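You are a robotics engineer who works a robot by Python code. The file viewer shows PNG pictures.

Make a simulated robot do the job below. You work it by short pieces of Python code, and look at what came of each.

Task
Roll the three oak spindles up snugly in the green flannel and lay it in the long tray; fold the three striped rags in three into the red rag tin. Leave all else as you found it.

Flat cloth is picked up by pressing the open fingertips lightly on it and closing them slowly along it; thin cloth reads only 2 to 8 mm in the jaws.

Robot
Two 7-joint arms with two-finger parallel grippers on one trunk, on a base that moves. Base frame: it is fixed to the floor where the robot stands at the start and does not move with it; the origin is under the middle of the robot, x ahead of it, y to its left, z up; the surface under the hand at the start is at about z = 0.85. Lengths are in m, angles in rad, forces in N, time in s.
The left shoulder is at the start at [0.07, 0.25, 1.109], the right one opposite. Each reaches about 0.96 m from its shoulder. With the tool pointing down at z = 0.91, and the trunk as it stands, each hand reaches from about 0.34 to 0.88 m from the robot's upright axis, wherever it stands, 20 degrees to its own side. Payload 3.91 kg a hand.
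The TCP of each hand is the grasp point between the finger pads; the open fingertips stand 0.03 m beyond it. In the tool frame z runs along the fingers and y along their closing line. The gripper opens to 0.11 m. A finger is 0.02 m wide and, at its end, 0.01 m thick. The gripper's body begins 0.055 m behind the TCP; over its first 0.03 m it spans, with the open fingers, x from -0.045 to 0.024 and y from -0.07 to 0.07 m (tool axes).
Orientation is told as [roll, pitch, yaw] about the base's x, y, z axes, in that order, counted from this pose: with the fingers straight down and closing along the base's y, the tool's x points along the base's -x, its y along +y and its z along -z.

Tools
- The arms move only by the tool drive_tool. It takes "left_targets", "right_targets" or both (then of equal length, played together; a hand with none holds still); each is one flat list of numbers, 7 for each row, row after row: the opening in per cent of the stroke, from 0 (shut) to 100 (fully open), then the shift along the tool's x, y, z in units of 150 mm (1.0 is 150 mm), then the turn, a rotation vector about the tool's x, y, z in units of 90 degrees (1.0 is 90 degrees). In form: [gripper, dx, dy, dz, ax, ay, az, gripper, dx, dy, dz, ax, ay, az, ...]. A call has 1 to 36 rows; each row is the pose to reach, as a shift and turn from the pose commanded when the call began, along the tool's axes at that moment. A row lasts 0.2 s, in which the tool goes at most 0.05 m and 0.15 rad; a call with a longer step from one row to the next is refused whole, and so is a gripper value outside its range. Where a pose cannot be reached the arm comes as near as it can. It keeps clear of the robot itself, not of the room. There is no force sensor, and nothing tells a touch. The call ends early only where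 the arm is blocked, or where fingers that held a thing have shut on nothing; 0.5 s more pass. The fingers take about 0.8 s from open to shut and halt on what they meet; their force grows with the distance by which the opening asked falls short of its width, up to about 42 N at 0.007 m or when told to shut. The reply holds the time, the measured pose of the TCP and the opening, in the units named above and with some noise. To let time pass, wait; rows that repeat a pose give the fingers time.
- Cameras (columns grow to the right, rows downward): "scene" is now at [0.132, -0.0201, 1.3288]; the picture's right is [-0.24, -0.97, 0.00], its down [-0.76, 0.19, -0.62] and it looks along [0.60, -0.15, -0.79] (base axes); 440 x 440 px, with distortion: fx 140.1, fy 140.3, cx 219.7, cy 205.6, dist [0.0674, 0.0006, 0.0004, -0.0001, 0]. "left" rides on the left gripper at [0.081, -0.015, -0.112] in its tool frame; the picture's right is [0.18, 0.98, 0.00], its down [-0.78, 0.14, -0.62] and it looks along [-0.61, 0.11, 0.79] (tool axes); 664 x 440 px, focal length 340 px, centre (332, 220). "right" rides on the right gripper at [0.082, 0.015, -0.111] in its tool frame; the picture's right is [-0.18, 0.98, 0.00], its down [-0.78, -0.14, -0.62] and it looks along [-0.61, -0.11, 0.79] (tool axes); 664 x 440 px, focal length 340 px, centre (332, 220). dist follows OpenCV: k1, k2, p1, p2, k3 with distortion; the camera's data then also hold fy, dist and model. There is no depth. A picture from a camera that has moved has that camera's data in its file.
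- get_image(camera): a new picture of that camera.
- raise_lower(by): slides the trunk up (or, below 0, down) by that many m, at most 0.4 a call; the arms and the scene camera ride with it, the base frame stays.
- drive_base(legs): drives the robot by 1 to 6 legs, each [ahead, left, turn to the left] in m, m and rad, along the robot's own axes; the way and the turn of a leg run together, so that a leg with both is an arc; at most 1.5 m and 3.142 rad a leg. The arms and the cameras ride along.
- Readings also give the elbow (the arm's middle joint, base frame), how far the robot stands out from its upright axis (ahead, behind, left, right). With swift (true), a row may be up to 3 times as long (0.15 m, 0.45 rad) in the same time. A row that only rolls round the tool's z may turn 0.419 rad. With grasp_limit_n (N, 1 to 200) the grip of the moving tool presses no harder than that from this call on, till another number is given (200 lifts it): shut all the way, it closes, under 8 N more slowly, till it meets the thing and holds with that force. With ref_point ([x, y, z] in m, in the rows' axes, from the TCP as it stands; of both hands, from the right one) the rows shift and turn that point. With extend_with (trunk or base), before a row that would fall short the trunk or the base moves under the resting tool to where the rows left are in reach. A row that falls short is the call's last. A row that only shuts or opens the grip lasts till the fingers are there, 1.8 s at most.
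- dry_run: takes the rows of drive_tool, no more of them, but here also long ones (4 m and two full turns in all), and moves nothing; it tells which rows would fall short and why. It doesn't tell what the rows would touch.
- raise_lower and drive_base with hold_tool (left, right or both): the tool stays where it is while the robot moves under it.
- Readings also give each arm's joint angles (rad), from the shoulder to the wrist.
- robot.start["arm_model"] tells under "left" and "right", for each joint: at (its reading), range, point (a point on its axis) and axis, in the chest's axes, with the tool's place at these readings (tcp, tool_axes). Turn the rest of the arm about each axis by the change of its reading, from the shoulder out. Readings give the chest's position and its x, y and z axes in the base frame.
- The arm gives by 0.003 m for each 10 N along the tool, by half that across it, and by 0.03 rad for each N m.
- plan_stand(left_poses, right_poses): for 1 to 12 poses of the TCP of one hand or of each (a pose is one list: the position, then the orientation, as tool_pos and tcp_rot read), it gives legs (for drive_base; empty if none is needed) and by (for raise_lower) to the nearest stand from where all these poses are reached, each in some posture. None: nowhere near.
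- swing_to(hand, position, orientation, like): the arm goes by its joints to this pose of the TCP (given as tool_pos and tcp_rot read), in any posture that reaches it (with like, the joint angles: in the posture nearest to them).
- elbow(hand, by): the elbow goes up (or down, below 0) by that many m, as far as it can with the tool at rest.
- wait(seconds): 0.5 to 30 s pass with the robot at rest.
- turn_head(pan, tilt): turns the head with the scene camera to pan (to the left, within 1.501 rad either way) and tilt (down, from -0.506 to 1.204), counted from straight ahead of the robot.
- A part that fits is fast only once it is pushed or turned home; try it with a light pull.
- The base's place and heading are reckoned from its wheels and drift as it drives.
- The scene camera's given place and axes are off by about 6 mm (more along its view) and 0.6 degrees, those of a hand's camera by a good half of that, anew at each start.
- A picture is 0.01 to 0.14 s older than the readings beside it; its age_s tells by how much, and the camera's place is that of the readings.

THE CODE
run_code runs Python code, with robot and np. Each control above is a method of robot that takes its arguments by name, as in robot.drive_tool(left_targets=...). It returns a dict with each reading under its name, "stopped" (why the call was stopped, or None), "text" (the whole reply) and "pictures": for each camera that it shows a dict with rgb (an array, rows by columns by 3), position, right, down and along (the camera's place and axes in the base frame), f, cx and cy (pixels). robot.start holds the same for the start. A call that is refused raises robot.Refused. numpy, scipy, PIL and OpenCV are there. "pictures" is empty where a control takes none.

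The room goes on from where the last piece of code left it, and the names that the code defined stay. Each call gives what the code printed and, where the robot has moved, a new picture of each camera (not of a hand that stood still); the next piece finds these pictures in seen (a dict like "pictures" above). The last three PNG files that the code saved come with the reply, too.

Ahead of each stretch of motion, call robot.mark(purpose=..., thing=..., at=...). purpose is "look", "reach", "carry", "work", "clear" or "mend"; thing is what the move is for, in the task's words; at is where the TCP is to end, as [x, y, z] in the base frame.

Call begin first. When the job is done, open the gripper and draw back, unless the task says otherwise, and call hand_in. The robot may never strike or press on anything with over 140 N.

Request:
begin()

```text
The code runs in /workdir/runs/start0.
time: 0.0
left_tool_pos: [0.6822, 0.1379, 1.1006]
left_tcp_rot: [0.0, -0.002, -0.006]
left_gripper_width: 0.11
left_joint angles: [1.927, 0.431, -1.677, 1.271, 1.864, -1.705, 0.836]
left_elbow: [0.4189, 0.399, 1.237]
right_tool_pos: [0.4518, -0.3573, 1.0738]
right_tcp_rot: [0.005, 0.009, 0.0]
right_gripper_width: 0.11
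right_joint angles: [2.271, 1.218, -1.929, 2.084, -1.213, 1.721, -2.29]
right_elbow: [0.194, -0.6191, 1.2042]
trunk travel left (down, up): [-0.544, 0.396]
robot x, y, heading: [-0.0005, 0.0022, -0.004]
stands out: [0.74, 0.29, 0.47, 0.7]
chest position: [0.0042, -0.001, 1.1089]
chest axes: [[1.0, 0.0, -0.0038], [0.0, 1.0, 0.001], [0.0038, -0.001, 1.0]]
head pan, tilt: [-0.241, 0.899]
at 0 s; pictures: scene, right, left
```

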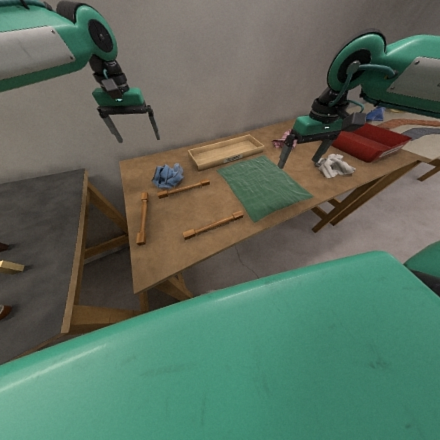

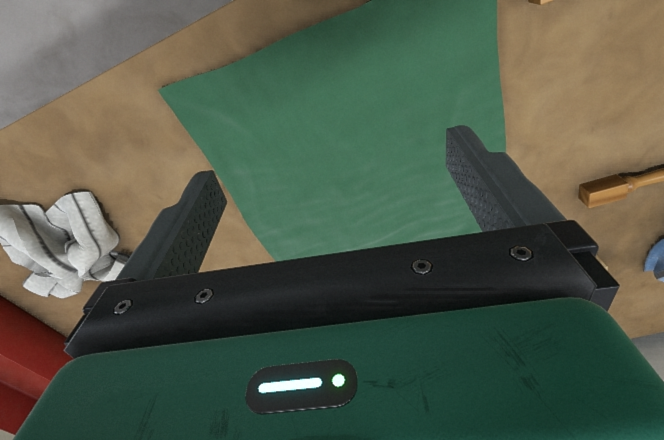

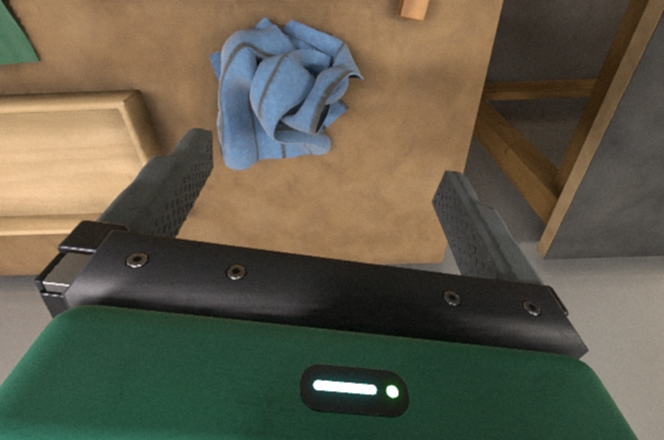

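```python
import cv2, json
from PIL import Image
print(robot.start.keys())
for k,v in robot.start.items():
    if k not in ('pictures','text'): print(k, v)
for k,p in robot.start['pictures'].items():
    print(k, {a:b for a,b in p.items() if a!='rgb'})
im=robot.start['pictures']['scene']['rgb']
Image.fromarray(im[80:320,100:440]).resize((1360,960),Image.LANCZOS).save('s0.png')
print([m for m in dir(robot) if not m.startswith('_')])
```

```text
dict_keys(['stopped', 'text', 'time', 'left_tool_pos', 'left_tcp_rot', 'left_gripper_width', 'left_joint angles', 'left_elbow', 'right_tool_pos', 'right_tcp_rot', 'right_gripper_width', 'right_joint angles', 'right_elbow', 'trunk travel left (down, up)', 'robot x, y, heading', 'stands out', 'chest position', 'chest axes', 'head pan, tilt', 'pictures', 'arm_model'])
stopped None
time 0.0
left_tool_pos [0.6822, 0.1379, 1.1006]
left_tcp_rot [0.0, -0.002, -0.006]
left_gripper_width 0.11
left_joint angles [1.927, 0.431, -1.677, 1.271, 1.864, -1.705, 0.836]
left_elbow [0.4189, 0.399, 1.237]
right_tool_pos [0.4518, -0.3573, 1.0738]
right_tcp_rot [0.005, 0.009, 0.0]
right_gripper_width 0.11
right_joint angles [2.271, 1.218, -1.929, 2.084, -1.213, 1.721, -2.29]
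right_elbow [0.194, -0.6191, 1.2042]
trunk travel left (down, up) [-0.544, 0.396]
robot x, y, heading [-0.0005, 0.0022, -0.004]
stands out [0.74, 0.29, 0.47, 0.7]
chest position [0.0042, -0.001, 1.1089]
chest axes [[1.0, 0.0, -0.0038], [0.0, 1.0, 0.001], [0.0038, -0.001, 1.0]]
head pan, tilt [-0.241, 0.899]
arm_model {'left': {'at': [1.92667, 0.43127, -1.67674, 1.27008, 1.86331, -1.70484, 0.83619], 'range': [[-1.15192, 2.96706], [-0.40143, 2.56563], [-2.56563, 2.56563], [0.03491, 2.51327], [-2.86234, 2.86234], [-2.00713, 2.00713], [-3.00197, 3.00197]], 'point': [[0.0658, 0.1755, 0.0004], [0.0658, 0.2511, 0.0003], [0.1678, 0.3013, 0.0387], [0.4144, 0.4003, 0.1291], [0.5062, 0.3262, 0.1515], [0.672, 0.1403, 0.1869], [0.6725, 0.1402, 0.1319]], 'axis': [[0.0, -1.0, 0.001], [-0.352, 0.0009, 0.936], [-0.8503, -0.4183, -0.3194], [0.3087, 0.0951, -0.9464], [-0.659, 0.7389, -0.1406], [-0.7458, -0.6662, -0.0055], [-0.0088, 0.0017, 1.0]], 'slides': [False, False, False, False, False, False, False], 'tcp': [0.6737, 0.14, -0.0031], 'tool_axes': [[-0.9999, 0.0056, -0.0089], [0.0056, 1.0, -0.0016], [0.0088, -0.0017, -1.0]]}, 'right': {'at': [2.26998, 1.21772, -1.92929, 2.08445, -1.21335, 1.72055, -2.29074], 'range': [[-1.15192, 2.96706], [-0.40143, 2.56563], [-2.56563, 2.56563], [0.03491, 2.51327], [-2.86234, 2.86234], [-2.00713, 2.00713], [-3.00197, 3.00197]], 'point': [[0.0658, -0.1733, 0.0008], [0.0658, -0.2489, 0.0008], [0.0974, -0.3615, 0.0278], [0.1893, -0.6177, 0.0966], [0.2798, -0.5428, 0.1214], [0.4438, -0.3558, 0.1594], [0.4438, -0.3556, 0.1044]], 'axis': [[0.0, -1.0, 0.001], [0.6465, -0.0007, -0.7629], [0.2638, -0.9381, 0.2245], [-0.3542, 0.1222, 0.9271], [0.6518, 0.7432, 0.151], [-0.7522, 0.659, 0.0031], [-0.0011, 0.0034, -1.0]], 'slides': [False, False, False, False, False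, False, False], 'tcp': [0.4436, -0.3552, -0.0306], 'tool_axes': [[-1.0, -0.0005, 0.0011], [-0.0005, 1.0, 0.0034], [-0.0011, 0.0034, -1.0]]}}
scene {'position': array([ 0.132 , -0.0201,  1.3288]), 'right': array([-0.2379, -0.9713,  0.    ]), 'down': array([-0.763 ,  0.1869, -0.6188]), 'along': array([ 0.601 , -0.1472, -0.7856]), 'f': 140.1, 'cx': 219.7, 'cy': 205.6, 'fy': 140.3, 'dist': array([ 0.0674,  0.0006,  0.0004, -0.0001,  0.    ]), 'model': 'radial', 'age_s': 0.014}
right {'position': array([ 0.3703, -0.3429,  1.1861]), 'right': array([0.1771, 0.9842, 0.003 ]), 'down': array([ 0.7811, -0.1425,  0.608 ]), 'along': array([ 0.5988, -0.1052, -0.7939]), 'f': 339.6, 'cx': 332.0, 'cy': 220.0, 'age_s': 0.018}
left {'position': array([0.5999, 0.1234, 1.2123]), 'right': array([-1.733e-01,  9.849e-01, -6.000e-04]), 'down': array([0.7755, 0.1368, 0.6164]), 'along': array([ 0.6071,  0.1064, -0.7874]), 'f': 339.6, 'cx': 332.0, 'cy': 220.0, 'age_s': 0.039}
['Refused', 'start']
at 0 s; pictures: s0.png
```

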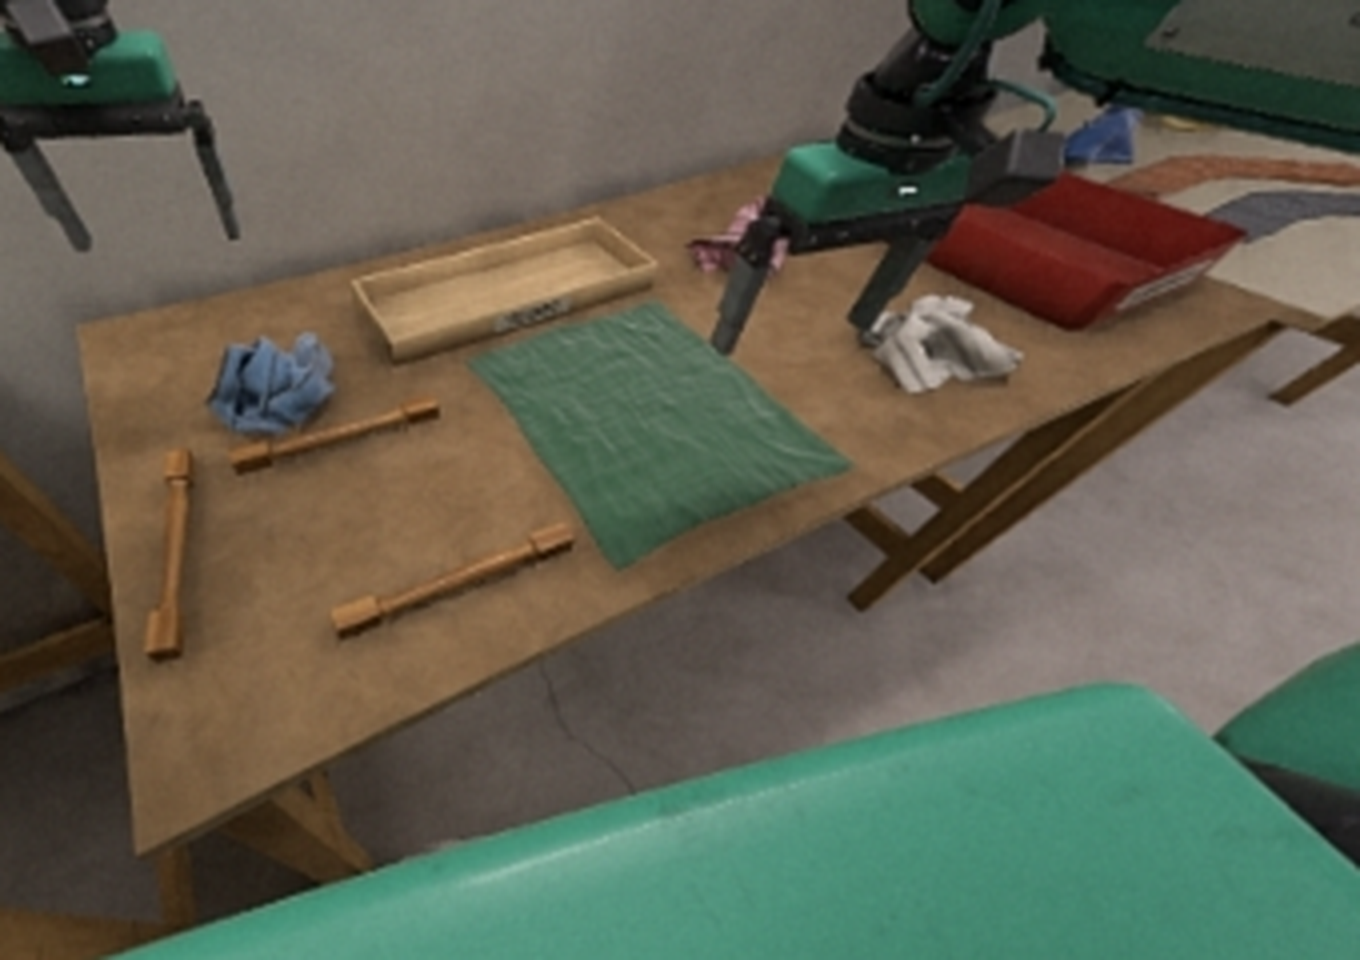

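```python
from scipy.spatial.transform import Rotation as Rot
def camR(p): return np.stack([p['right'],p['down'],p['along']],0)
def Kd(p):
    K=np.array([[p['f'],0,p['cx']],[0,p.get('fy',p['f']),p['cy']],[0,0,1.]])
    return K, np.array(p.get('dist',np.zeros(5)),float)
def proj(p,P):
    P=np.asarray(P,float).reshape(-1,3)
    c=(P-p['position'])@camR(p).T
    z=np.where(c[:,2]>1e-3,c[:,2],np.nan)
    x=c[:,0]/z;y=c[:,1]/z
    K,d=Kd(p)
    r2=x*x+y*y
    k=1+d[0]*r2+d[1]*r2*r2+d[4]*r2**3
    xd=x*k+2*d[2]*x*y+d[3]*(r2+2*x*x); yd=y*k+d[2]*(r2+2*y*y)+2*d[3]*x*y
    return np.stack([K[0,0]*xd+K[0,2],K[1,1]*yd+K[1,2]],1)
def ray(p,uv):
    uv=np.asarray(uv,float).reshape(-1,1,2)
    K,d=Kd(p)
    n=cv2.undistortPointsIter(uv,K,d,None,None,(cv2.TERM_CRITERIA_COUNT|cv2.TERM_CRITERIA_EPS,100,1e-9)).reshape(-1,2)
    v=np.c_[n,np.ones(len(n))]@camR(p)
    return v/np.linalg.norm(v,axis=1,keepdims=True)
def onz(p,uv,z=0.85):
    v=ray(p,uv); t=(z-p['position'][2])/v[:,2]
    return p['position']+v*t[:,None]
def tri(obs):
    A=np.zeros((3,3));b=np.zeros(3)
    for p,uv in obs:
        v=ray(p,uv)[0];M=np.eye(3)-np.outer(v,v);A+=M;b+=M@p['position']
    X=np.linalg.solve(A,b)
    return X,[np.round(proj(p,X)[0]-np.array(uv),1) for p,uv in obs]
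def top(p,xr=(0.2,1.0),yr=(-1.2,0.4),z=0.85,res=0.001,grid=0.1,name=None,pts=None):
    xs=np.arange(xr[1],xr[0],-res); ys=np.arange(yr[1],yr[0],-res)
    X,Y=np.meshgrid(xs,ys,indexing='ij')
    uv=proj(p,np.stack([X.ravel(),Y.ravel(),np.full(X.size,z)],1))
    uv=np.nan_to_num(uv,nan=-10).astype(np.float32).reshape(X.shape+(2,))
    o=cv2.remap(np.ascontiguousarray(p['rgb']),uv[...,0],uv[...,1],cv2.INTER_CUBIC)
    if grid:
        o2=o.copy()
        for x in np.arange(np.ceil(xr[0]/grid)*grid,xr[1],grid):
            r=int(round((xr[1]-x)/res)); cv2.line(o2,(0,r),(o.shape[1],r),(255,255,0),1)
        for y in np.arange(np.ceil(yr[0]/grid)*grid,yr[1],grid):
            c=int(round((yr[1]-y)/res)); cv2.line(o2,(c,0),(c,o.shape[0]),(255,255,0),1)
        o=cv2.addWeighted(o,0.75,o2,0.25,0)
        for x in np.arange(np.ceil(xr[0]/grid)*grid,xr[1],grid):
            r=int(round((xr[1]-x)/res)); cv2.putText(o,'%.2f'%x,(2,r-2),0,0.45,(255,255,0),1)
        for y in np.arange(np.ceil(yr[0]/grid)*grid,yr[1],grid):
            c=int(round((yr[1]-y)/res)); cv2.putText(o,'%.2f'%y,(c+2,12),0,0.45,(255,255,0),1)
    if pts is not None:
        for q in pts: cv2.circle(o,(int(round((yr[1]-q[1])/res)),int(round((xr[1]-q[0])/res))),3,(255,0,0),-1)
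    if name: Image.fromarray(o).save(name)
    return o
def avgimg(cam,n=6):
    ps=[robot.get_image(camera=cam)['pictures'][cam] for _ in range(n)]
    p=dict(ps[-1]); p['rgb']=np.mean([q['rgb'].astype(float) for q in ps],0).round().astype(np.uint8)
    for k in ('position','right','down','along'): p[k]=np.mean([q[k] for q in ps],0)
    return p
def crop(p,box,s=4,name='c.png'):
    im=p['rgb'][box[1]:box[3],box[0]:box[2]]
    o=cv2.resize(im,None,fx=s,fy=s,interpolation=cv2.INTER_CUBIC)
    st=20 if s>=3 else 50
    for u in range((box[0]//st+1)*st,box[2],st):
        c=int((u-box[0]+0.5)*s); cv2.line(o,(c,0),(c,8),(255,255,0),1); cv2.putText(o,str(u),(c-12,20),0,0.4,(255,255,0),1)
    for v in range((box[1]//st+1)*st,box[3],st):
        r=int((v-box[1]+0.5)*s); cv2.line(o,(0,r),(8,r),(255,255,0),1); cv2.putText(o,str(v),(10,r+4),0,0.4,(255,255,0),1)
    if name: Image.fromarray(o).save(name)
    return o
S0=avgimg('scene');L0=avgimg('left',3);R0=avgimg('right',3)
top(S0,name='t0.png');top(L0,yr=(-0.4,0.4),name='t1.png');top(R0,yr=(-0.9,0.1),name='t2.png')
```

```text
at 0 s; pictures: t0.png, t1.png, t2.png
```

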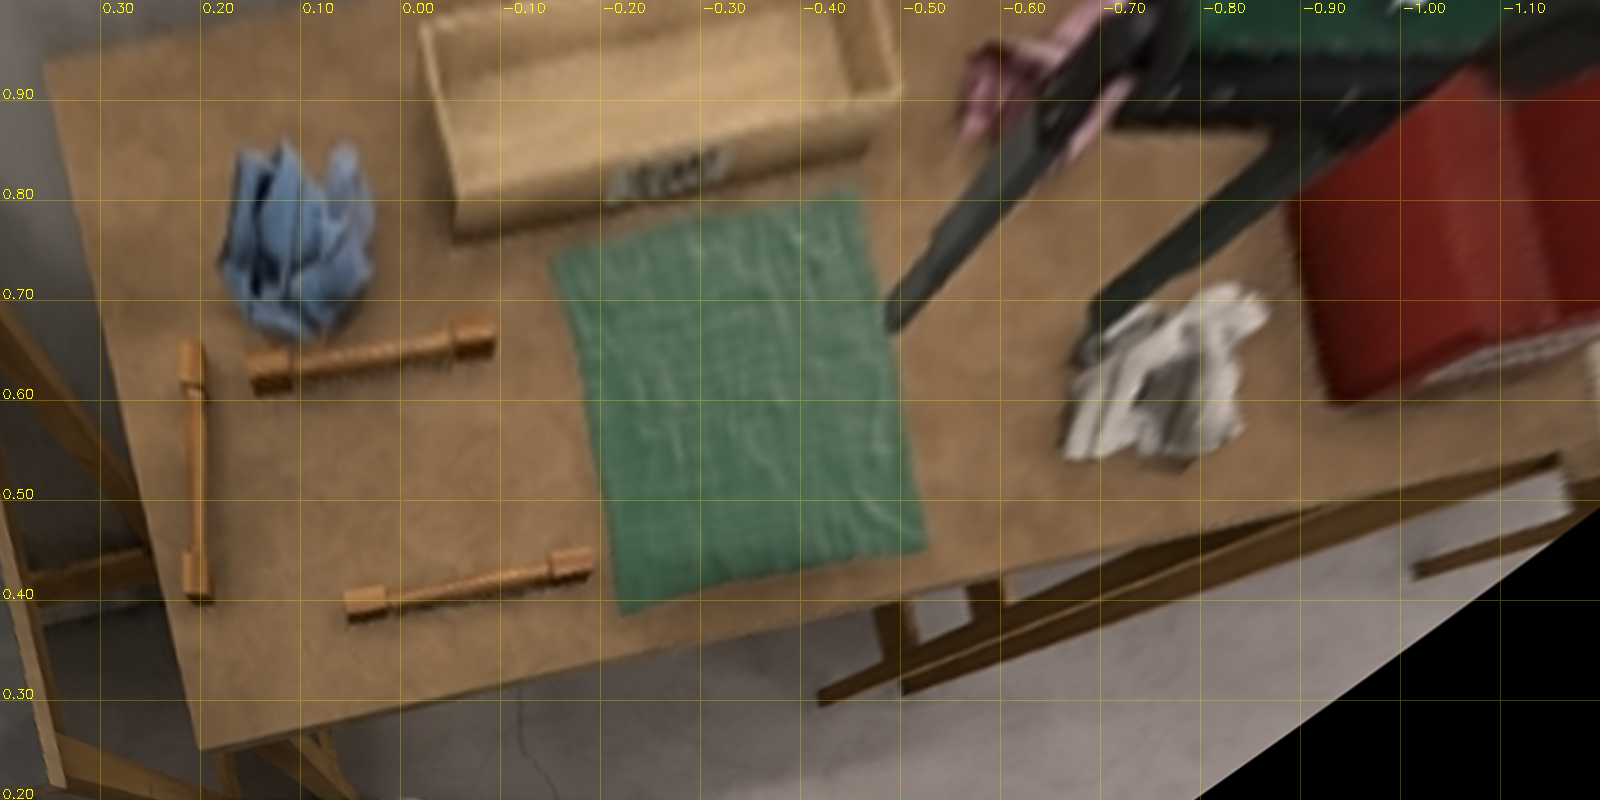

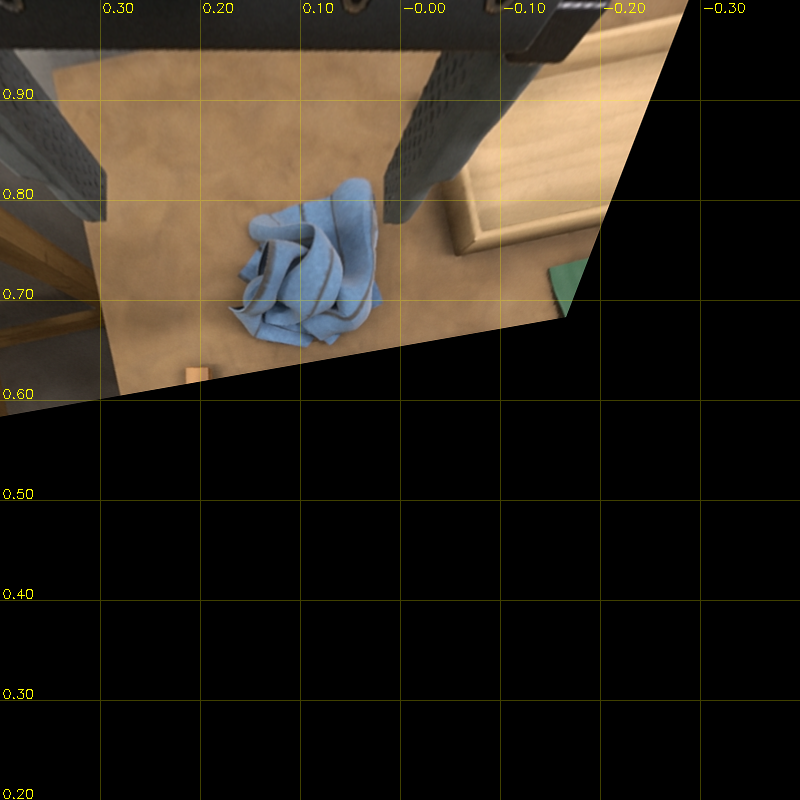

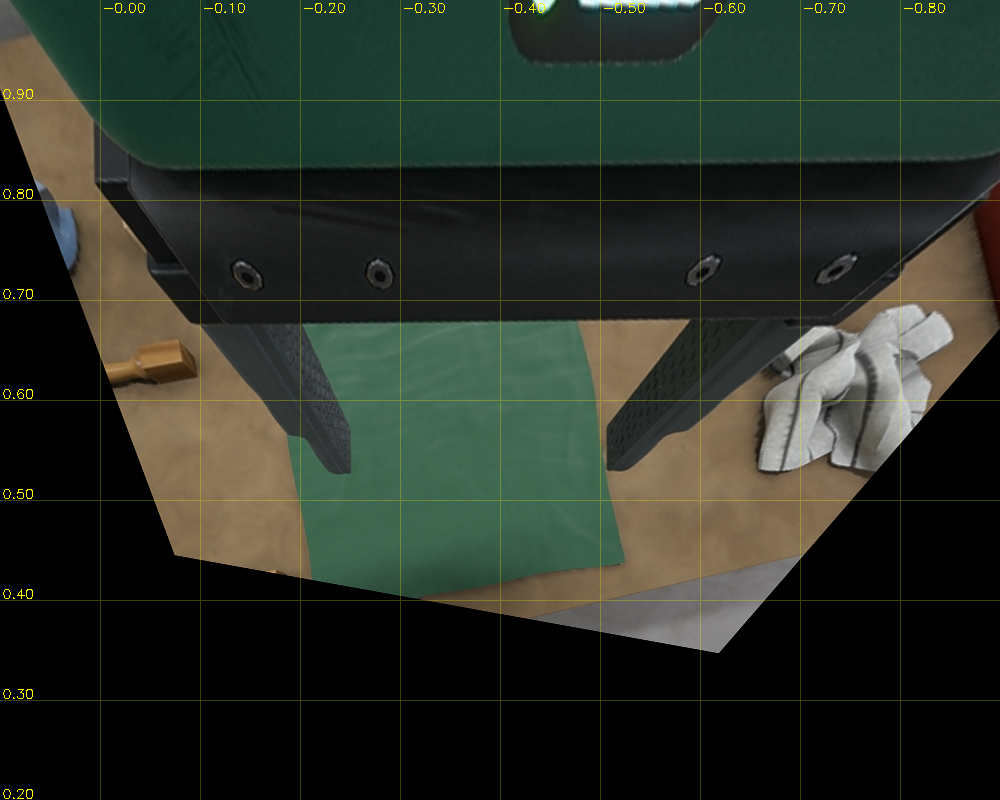

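```python
crop(S0,(110,120,290,300),6,'a.png');crop(S0,(260,90,440,270),6,'b.png')
a=crop(L0,(0,0,332,220),3,None);b=crop(R0,(0,0,332,220),3,None)
Image.fromarray(np.vstack([a,b])).save('c.png')
```

```text
at 0 s; pictures: a.png, b.png, c.png
```

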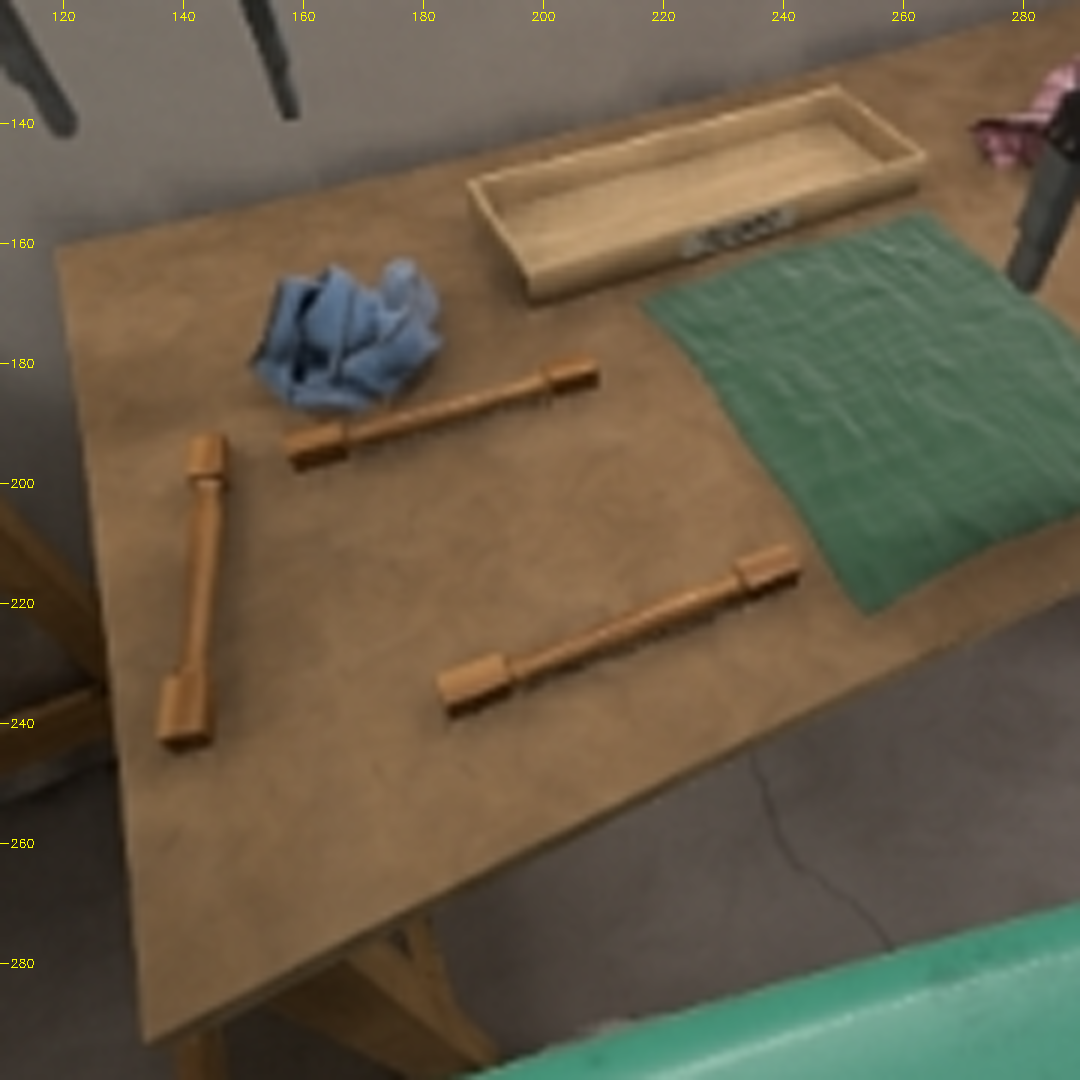

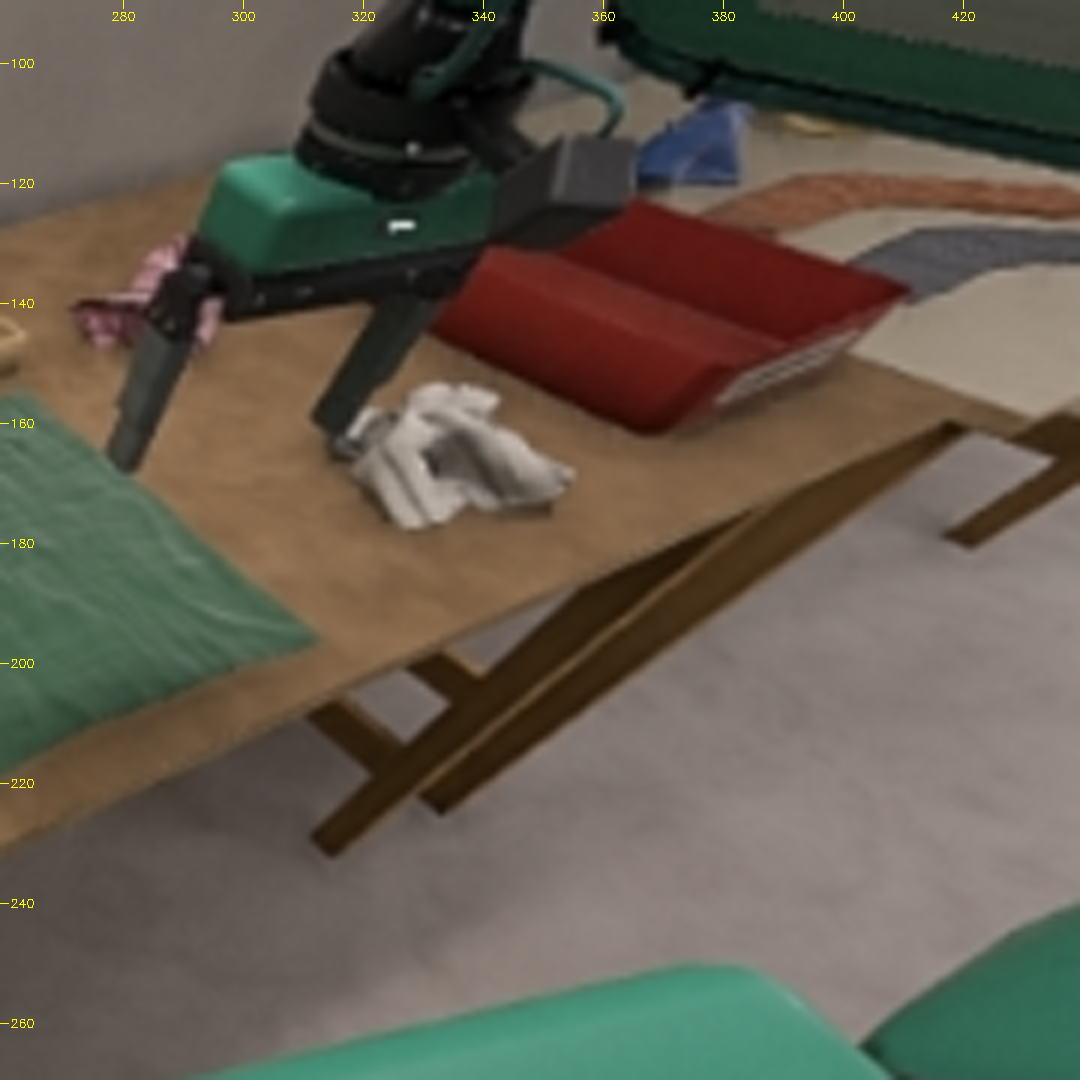

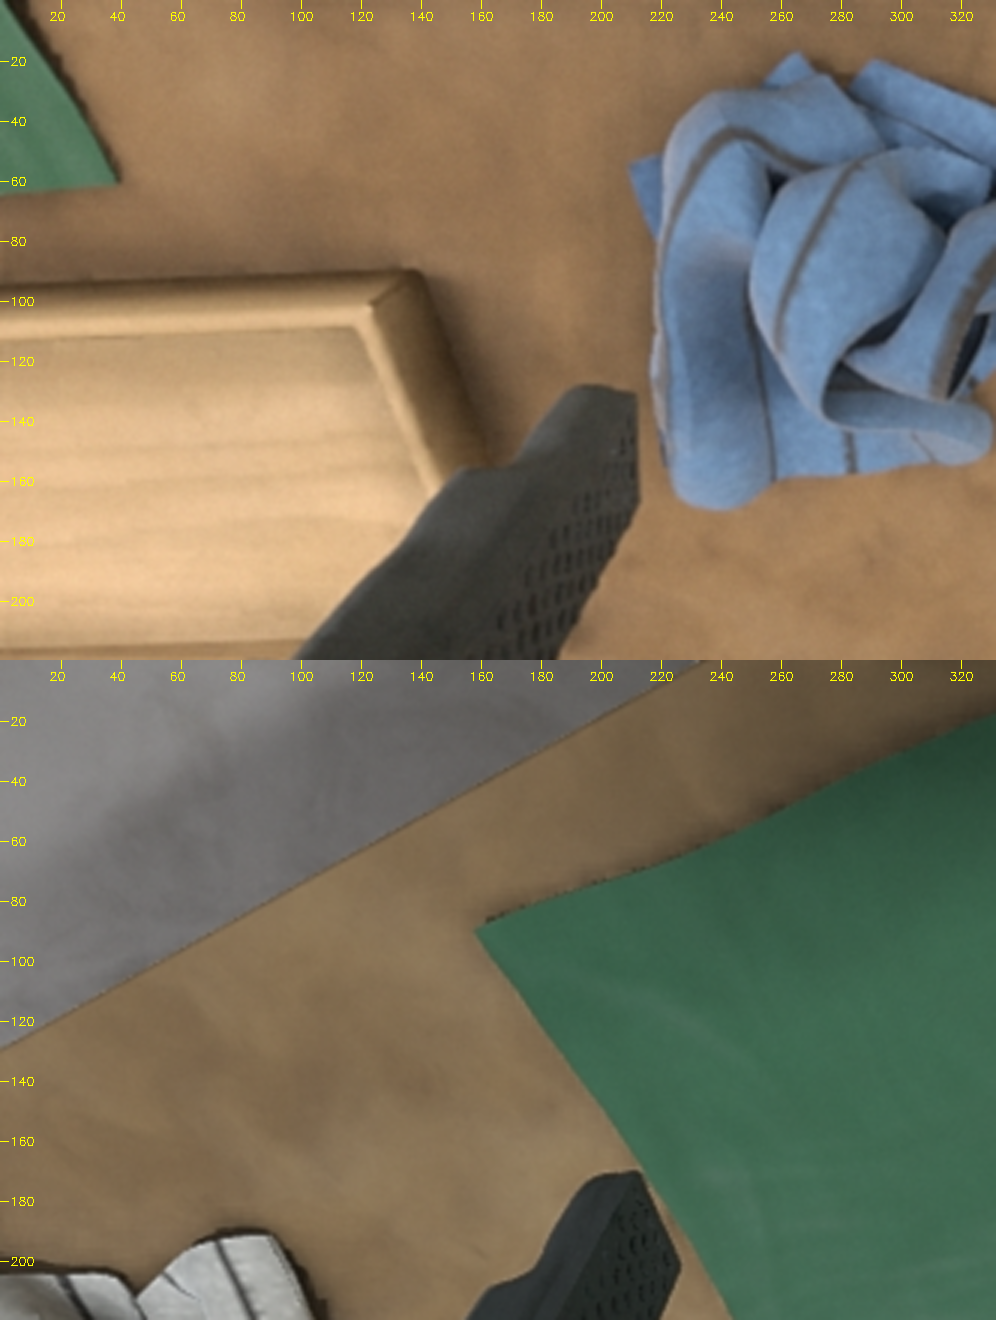

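```python
np.set_printoptions(precision=4,suppress=True,linewidth=150)
print(tri([(S0,(312.6,195.5)),(R0,(157.6,89.6))]))
print(tri([(S0,(216,169.7)),(L0,(39.5,60.5))]))
print('tray top corner',tri([(S0,(197.3,165.3)),(L0,(123,102))]))
print('tray bot corner',tri([(S0,(197.5,170)),(L0,(140,89))]))
print('table far-left',tri([(S0,(118.5,160.7)),(L0,(445,263))]))
print('feet',onz(S0,[(314,232),(333,225),(421,180)],0))
E=onz(S0,[(133.5,293),(180,268.5),(240,241),(289.5,217.5),(330,197.3),(380,174.5),(118.5,160.7),(420,159.5),(401,148.5)],0.85)
print(E)
print(np.polyfit(E[:6,1],E[:6,0],1))
print(onz(R0,[(0,129),(100,74),(230,0)],0.85))
```

```text
(array([ 0.4372, -0.5084,  0.8724]), [array([1.4, 0.3]), array([6. , 3.1])])
(array([ 0.7305, -0.145 ,  0.8577]), [array([-0.3,  0.4]), array([-2.7,  1. ])])
tray top corner (array([ 0.7421, -0.0521,  0.8938]), [array([-0.2,  0.2]), array([-1.4,  0.6])])
tray bot corner (array([ 0.7377, -0.0483,  0.8679]), [array([-0.3,  0.4]), array([-2.5,  1. ])])
table far-left (array([0.9231, 0.3501, 0.8585]), [array([0.3, 0. ]), array([1. , 0.3])])
feet [[ 0.5855 -1.1253  0.    ]
 [ 0.6149 -1.3624  0.    ]
 [ 0.9475 -2.7975  0.    ]]
[[ 0.2513  0.2016  0.85  ]
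 [ 0.282   0.0728  0.85  ]
 [ 0.323  -0.1424  0.85  ]
 [ 0.3727 -0.3676  0.85  ]
 [ 0.4283 -0.5906  0.85  ]
 [ 0.4999 -0.9044  0.85  ]
 [ 0.9381  0.3585  0.85  ]
 [ 0.5458 -1.167   0.85  ]
 [ 0.6511 -1.186   0.85  ]]
[-0.224   0.2949]
[[ 0.4461 -0.7033  0.85  ]
 [ 0.4154 -0.5706  0.85  ]
 [ 0.3815 -0.4301  0.85  ]]
at 0 s; pictures: none, as the robot has not moved
```

```python
from scipy.optimize import least_squares
AM=robot.start['arm_model']
RD=np.diag([-1.,1,-1])
def rpy2R(r): return Rot.from_euler('xyz',r).as_matrix()@RD
def R2rpy(R): return Rot.from_matrix(R@RD).as_euler('xyz')
def rv(v): return Rot.from_rotvec(v).as_matrix()
def _rod(a,t):
    K=np.array([[0,-a[2],a[1]],[a[2],0,-a[0]],[-a[1],a[0],0]]);return np.eye(3)+np.sin(t)*K+(1-np.cos(t))*K@K
AMn={h:dict(at=np.array(AM[h]['at']),pt=np.array(AM[h]['point']),ax=np.array(AM[h]['axis'])/np.linalg.norm(AM[h]['axis'],axis=1,keepdims=True),tcp=np.array(AM[h]['tcp']),T=np.array(AM[h]['tool_axes']).T,rng=np.array(AM[h]['range'])) for h in ('left','right')}
def fk(h,q,full=False):
    m=AMn[h];R=np.eye(3);t=np.zeros(3);pts=[];axs=[]
    for i in range(7):
        pts.append(R@m['pt'][i]+t);axs.append(R@m['ax'][i])
        Ri=_rod(m['ax'][i],q[i]-m['at'][i]);t=t+R@(m['pt'][i]-Ri@m['pt'][i]);R=R@Ri
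    if full: return R@m['tcp']+t,R@m['T'],np.array(pts),np.array(axs)
    return R@m['tcp']+t,R@m['T']
def ik(h,p,R,q0,it=60):
    m=AMn[h];q=np.array(q0,float);lo=m['rng'][:,0]+0.03;hi=m['rng'][:,1]-0.03;mid=(lo+hi)/2
    for k in range(it):
        pp,RR,pts,axs=fk(h,q,True)
        e=np.r_[p-pp,0.3*Rot.from_matrix(R@RR.T).as_rotvec()]
        J=np.vstack([np.cross(axs,pp-pts).T,0.3*axs.T])
        Ji=J.T@np.linalg.inv(J@J.T+1e-4*np.eye(6))
        g=-((q-mid)/(hi-lo)*2)**5*0.15
        dq=Ji@e+(np.eye(7)-Ji@J)@g
        dq*=min(1,0.3/np.abs(dq).max())
        q=np.clip(q+dq,lo,hi)
    pp,RR=fk(h,q)
    return q,np.linalg.norm(p-pp),np.linalg.norm(Rot.from_matrix(R@RR.T).as_rotvec()),np.min(np.minimum(q-m['rng'][:,0],m['rng'][:,1]-q))
def Rz(a): return rv([0,0,a])
def Ry(a): return rv([0,a,0])
def Rx(a): return rv([a,0,0])
d2r=np.pi/180
# robot-relative test: hands at the roll's ends, closing along x, cameras outward
for h,sg in (('left',1),('right',-1)):
  for yawsg in (1,-1):
    if h=='right': continue
    for up in (0,0.12):
      for x in (0.5,0.62,0.72):
        q=AMn[h]['at'].copy();out=[]
        for a in np.linspace(0,1,6):
            q,*e=ik(h,np.array([x,sg*0.1,0.88-1.109-up]),Rz(yawsg*a*np.pi/2)@RD,q,25)
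        qv=q.copy()
        for tl in (0,20,40,55):
            q,ep,er,mg=ik(h,np.array([x,sg*0.1,0.88-1.109-up]),Ry(tl*d2r)@Rz(yawsg*np.pi/2)@RD,q,30);out.append((tl,round(ep+er*.3,3),round(mg,2)))
        q=qv
        for tl in (-30,-50,-70):
            q,ep,er,mg=ik(h,np.array([x,sg*0.1,0.88-1.109-up]),Ry(tl*d2r)@Rz(yawsg*np.pi/2)@RD,q,30);out.append((tl,round(ep+er*.3,3),round(mg,2)))
        print(h,yawsg,up,x,[tuple(map(float,o)) for o in out],qv.round(2))
r=robot.get_image(camera='scene');print(r.keys())
```

```text
left 1 0 0.5 [(0.0, 0.0, 0.06), (20.0, 0.0, 0.27), (40.0, 0.0, 0.35), (55.0, 0.0, 0.18), (-30.0, 0.0, 0.1), (-50.0, 0.0, 0.19), (-70.0, 0.0, 0.18)] [ 1.56  0.59 -1.67  1.96  1.53 -1.48  2.95]
left 1 0 0.62 [(0.0, 0.0, 0.35), (20.0, 0.0, 0.38), (40.0, 0.0, 0.12), (55.0, 0.069, 0.03), (-30.0, 0.0, 0.27), (-50.0, 0.0, 0.4), (-70.0, 0.0, 0.47)] [ 1.56  0.48 -1.66  1.56  1.56 -1.48  2.66]
left 1 0 0.72 [(0.0, 0.0, 0.49), (20.0, 0.0, 0.23), (40.0, 0.063, 0.03), (55.0, 0.146, 0.03), (-30.0, 0.0, 0.41), (-50.0, 0.0, 0.58), (-70.0, 0.0, 0.48)] [ 1.52  0.31 -1.6   1.13  1.55 -1.52  2.39]
left 1 0.12 0.5 [(0.0, 0.0, 0.19), (20.0, 0.0, 0.28), (40.0, 0.0, 0.38), (55.0, 0.0, 0.21), (-30.0, 0.0, 0.26), (-50.0, 0.0, 0.35), (-70.0, 0.0, 0.39)] [ 1.05  0.56 -1.36  1.88  1.13 -1.62  2.83]
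left 1 0.12 0.62 [(0.0, 0.0, 0.41), (20.0, 0.0, 0.41), (40.0, 0.0, 0.17), (55.0, 0.071, 0.03), (-30.0, 0.0, 0.45), (-50.0, 0.0, 0.56), (-70.0, 0.0, 0.42)] [ 1.21  0.45 -1.46  1.48  1.26 -1.5   2.6 ]
left 1 0.12 0.72 [(0.0, 0.0, 0.54), (20.0, 0.0, 0.31), (40.0, 0.053, 0.03), (55.0, 0.128, 0.03), (-30.0, 0.0, 0.54), (-50.0, 0.0, 0.57), (-70.0, 0.0, 0.4)] [ 1.27  0.27 -1.45  1.03  1.3  -1.46  2.33]
left -1 0 0.5 [(0.0, 0.0, 0.55), (20.0, 0.0, 0.44), (40.0, 0.0, 0.27), (55.0, 0.0, 0.11), (-30.0, 0.0, 0.29), (-50.0, 0.0, 0.19), (-70.0, 0.0, 0.18)] [ 1.59  0.59 -1.71  1.96  1.54 -1.45 -0.19]
left -1 0 0.62 [(0.0, 0.0, 0.53), (20.0, 0.0, 0.35), (40.0, 0.0, 0.1), (55.0, 0.074, 0.03), (-30.0, 0.0, 0.64), (-50.0, 0.0, 0.51), (-70.0, 0.0, 0.47)] [ 1.56  0.48 -1.66  1.56  1.57 -1.48 -0.49]
left -1 0 0.72 [(0.0, 0.0, 0.49), (20.0, 0.0, 0.22), (40.0, 0.063, 0.03), (55.0, 0.146, 0.03), (-30.0, 0.0, 0.74), (-50.0, 0.0, 0.77), (-70.0, 0.0, 0.77)] [ 1.52  0.31 -1.6   1.13  1.55 -1.51 -0.76]
left -1 0.12 0.5 [(0.0, 0.0, 0.6), (20.0, 0.0, 0.5), (40.0, 0.0, 0.33), (55.0, 0.0, 0.17), (-30.0, 0.0, 0.4), (-50.0, 0.0, 0.35), (-70.0, 0.0, 0.39)] [ 1.31  0.57 -1.68  1.88  1.28 -1.4  -0.22]
left -1 0.12 0.62 [(0.0, 0.0, 0.6), (20.0, 0.0, 0.42), (40.0, 0.0, 0.16), (55.0, 0.072, 0.03), (-30.0, 0.0, 0.72), (-50.0, 0.0, 0.65), (-70.0, 0.0, 0.66)] [ 1.32  0.45 -1.61  1.48  1.36 -1.4  -0.52]
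left -1 0.12 0.72 [(0.0, 0.0, 0.58), (20.0, 0.0, 0.32), (40.0, 0.053, 0.03), (55.0, 0.128, 0.03), (-30.0, 0.0, 0.83), (-50.0, 0.0, 0.87), (-70.0, 0.0, 0.87)] [ 1.31  0.27 -1.53  1.03  1.37 -1.42 -0.8 ]
dict_keys(['stopped', 'text', 'taken', 'pictures'])
at 0 s; pictures: none, as the robot has not moved
```

```python
robot.mark(purpose="look",thing="floor and red rag tin to the right",at=[0.452,-0.357,1.074])
r=robot.turn_head(pan=-0.95,tilt=0.9)
print(r['text'])
S1=avgimg('scene');crop(S1,(0,0,440,440),3,'a.png')
```

```text
time: 1.5
left_tool_pos: [0.6827, 0.138, 1.1006]
left_tcp_rot: [0.002, 0.0, -0.006]
left_gripper_width: 0.11
left_joint angles: [1.927, 0.429, -1.677, 1.267, 1.864, -1.707, 0.834]
left_elbow: [0.4189, 0.399, 1.237]
right_tool_pos: [0.4523, -0.3571, 1.0737]
right_tcp_rot: [0.007, 0.01, 0.0]
right_gripper_width: 0.11
right_joint angles: [2.269, 1.216, -1.929, 2.082, -1.213, 1.719, -2.292]
right_elbow: [0.194, -0.6191, 1.2042]
trunk travel left (down, up): [-0.544, 0.396]
robot x, y, heading: [-0.0005, 0.0022, -0.004]
stands out: [0.74, 0.29, 0.47, 0.7]
chest position: [0.0042, -0.001, 1.1089]
chest axes: [[1.0, 0.0, -0.0038], [0.0, 1.0, 0.001], [0.0038, -0.001, 1.0]]
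head pan, tilt: [-0.951, 0.899]
at 1 s; pictures: scene, a.png
```

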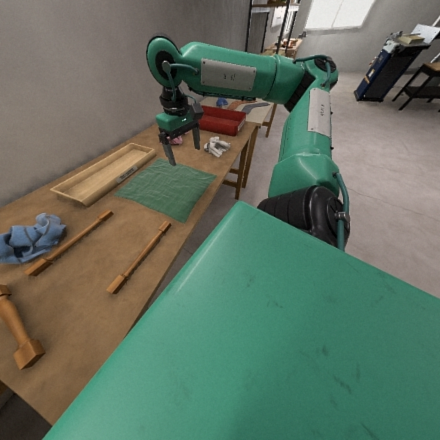

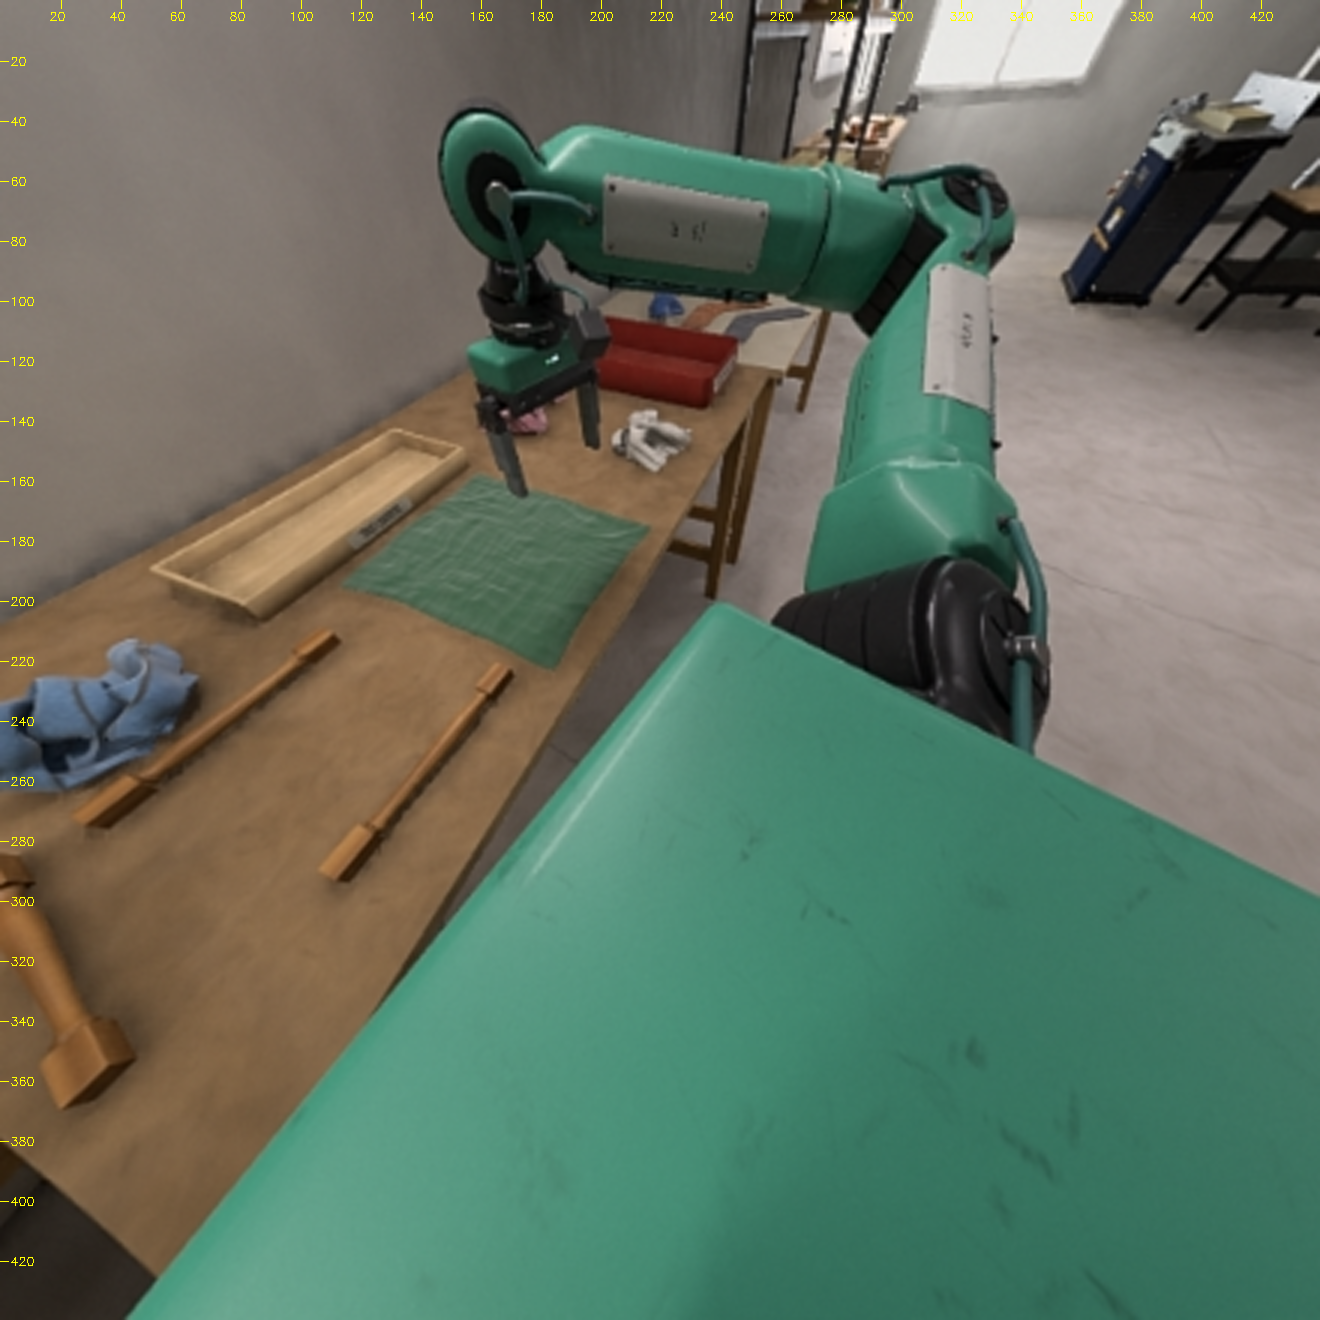

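```python
robot.mark(purpose="reach",thing="oak spindles and green flannel",at=[0.715,-0.157,1.2])
r=robot.drive_base(legs=[[0.0316,-0.451,0.229]]);print(r['stopped'],r['robot x, y, heading'])
r=robot.raise_lower(by=0.10)
r=robot.turn_head(pan=0.0,tilt=0.98)
print(r['text'])
LAST=r
S2=avgimg('scene');L2=avgimg('left',3);R2=avgimg('right',3)
crop(S2,(0,60,440,340),3,'a.png')
```

```text
None [0.0824, -0.4459, 0.236]
time: 7.7
left_tool_pos: [0.7133, -0.1524, 1.2003]
left_tcp_rot: [0.002, 0.0, 0.232]
left_gripper_width: 0.11
left_joint angles: [1.927, 0.429, -1.676, 1.269, 1.864, -1.707, 0.836]
left_elbow: [0.3962, 0.0391, 1.3362]
right_tool_pos: [0.606, -0.6877, 1.1734]
right_tcp_rot: [0.007, 0.01, 0.239]
right_gripper_width: 0.11
right_joint angles: [2.272, 1.218, -1.93, 2.084, -1.211, 1.721, -2.29]
right_elbow: [0.4171, -1.003, 1.304]
trunk travel left (down, up): [-0.644, 0.296]
robot x, y, heading: [0.0824, -0.446, 0.236]
stands out: [0.74, 0.29, 0.47, 0.7]
chest position: [0.0875, -0.447, 1.2081]
chest axes: [[0.9719, 0.2356, -0.0038], [-0.2356, 0.9719, 0.001], [0.0039, -0.0001, 1.0]]
head pan, tilt: [0.0, 0.981]
at 8 s; pictures: scene, right, left, a.png
```

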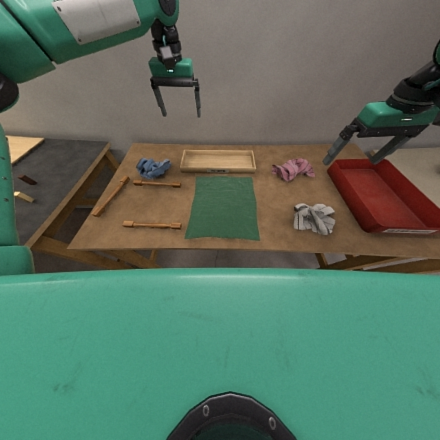

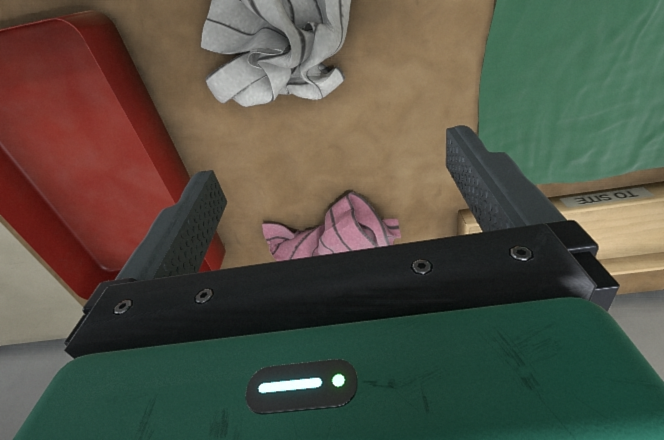

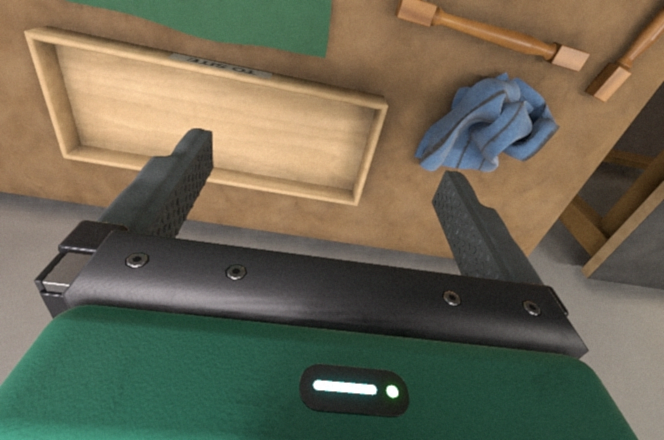

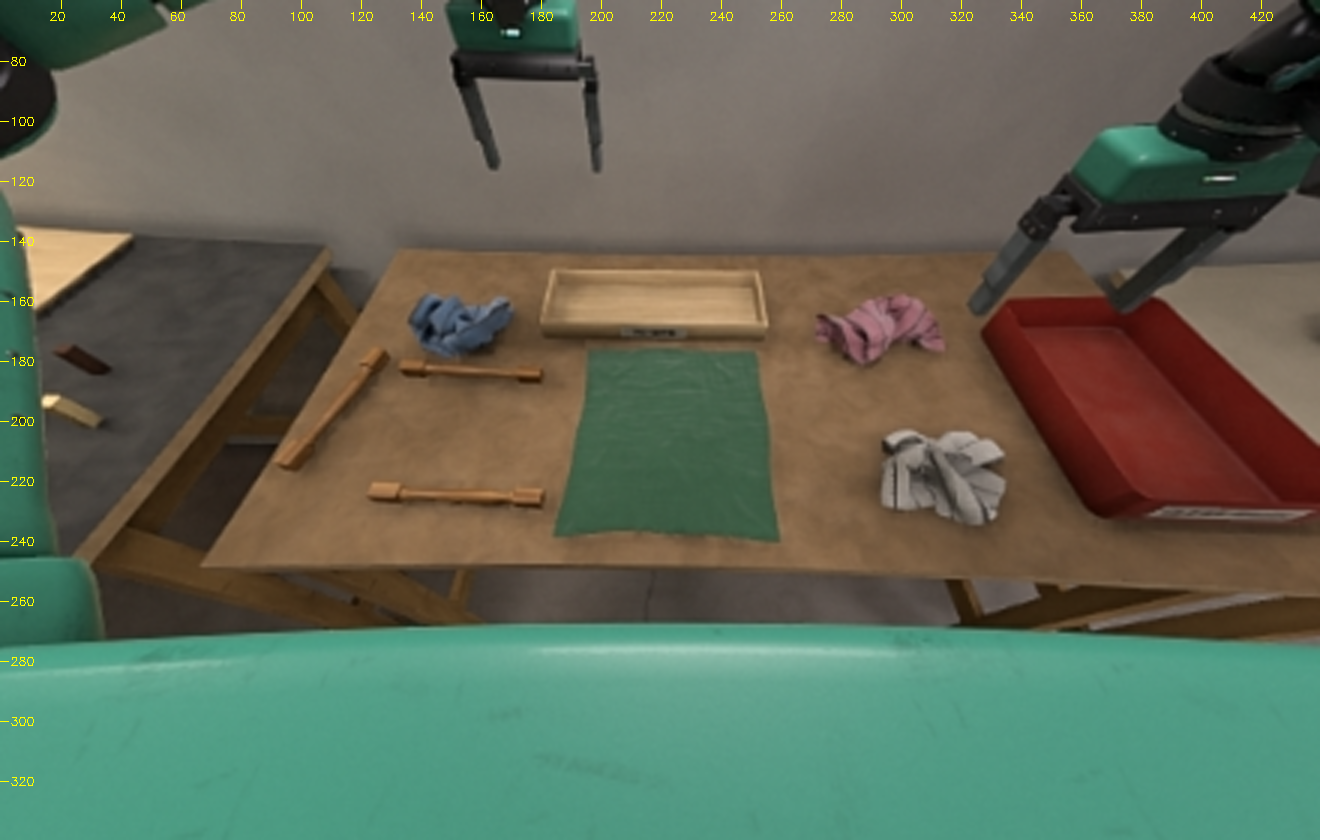

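```python
WO=np.array([0.0824,-0.446,0]);WTH=0.222;WR=Rz(WTH)
def b2w(p): return (np.asarray(p,float)-WO)@WR
def w2b(p): return np.asarray(p,float)@WR.T+WO
def picW(p):
    q=dict(p);q['position']=b2w(p['position'])
    for k in ('right','down','along'): q[k]=np.asarray(p[k])@WR
    return q
def shot(cam,n=3): return picW(avgimg(cam,n))
def meas(r,h): return b2w(r[h+'_tool_pos']),WR.T@rpy2R(r[h+'_tcp_rot'])
S2w,L2w,R2w=picW(S2),picW(L2),picW(R2)
top(S2w,xr=(0.25,1.05),yr=(-0.95,0.65),z=0.853,name='t0.png')
top(L2w,xr=(0.55,1.05),yr=(-0.3,0.65),z=0.853,res=0.0007,name='t1.png')
top(R2w,xr=(0.35,0.95),yr=(-0.9,0.1),z=0.853,res=0.0007,name='t2.png')
print(meas(LAST,'left'),meas(LAST,'right'))
```

```text
(array([0.6801, 0.1475, 1.2003]), array([[-1.    , -0.01  , -0.    ],
       [-0.01  ,  0.9999,  0.002 ],
       [ 0.    ,  0.002 , -1.    ]])) (array([ 0.4575, -0.3511,  1.1734]), array([[-0.9998, -0.0169, -0.0101],
       [-0.017 ,  0.9998,  0.0068],
       [ 0.01  ,  0.007 , -0.9999]]))
at 8 s; pictures: t0.png, t1.png, t2.png
```

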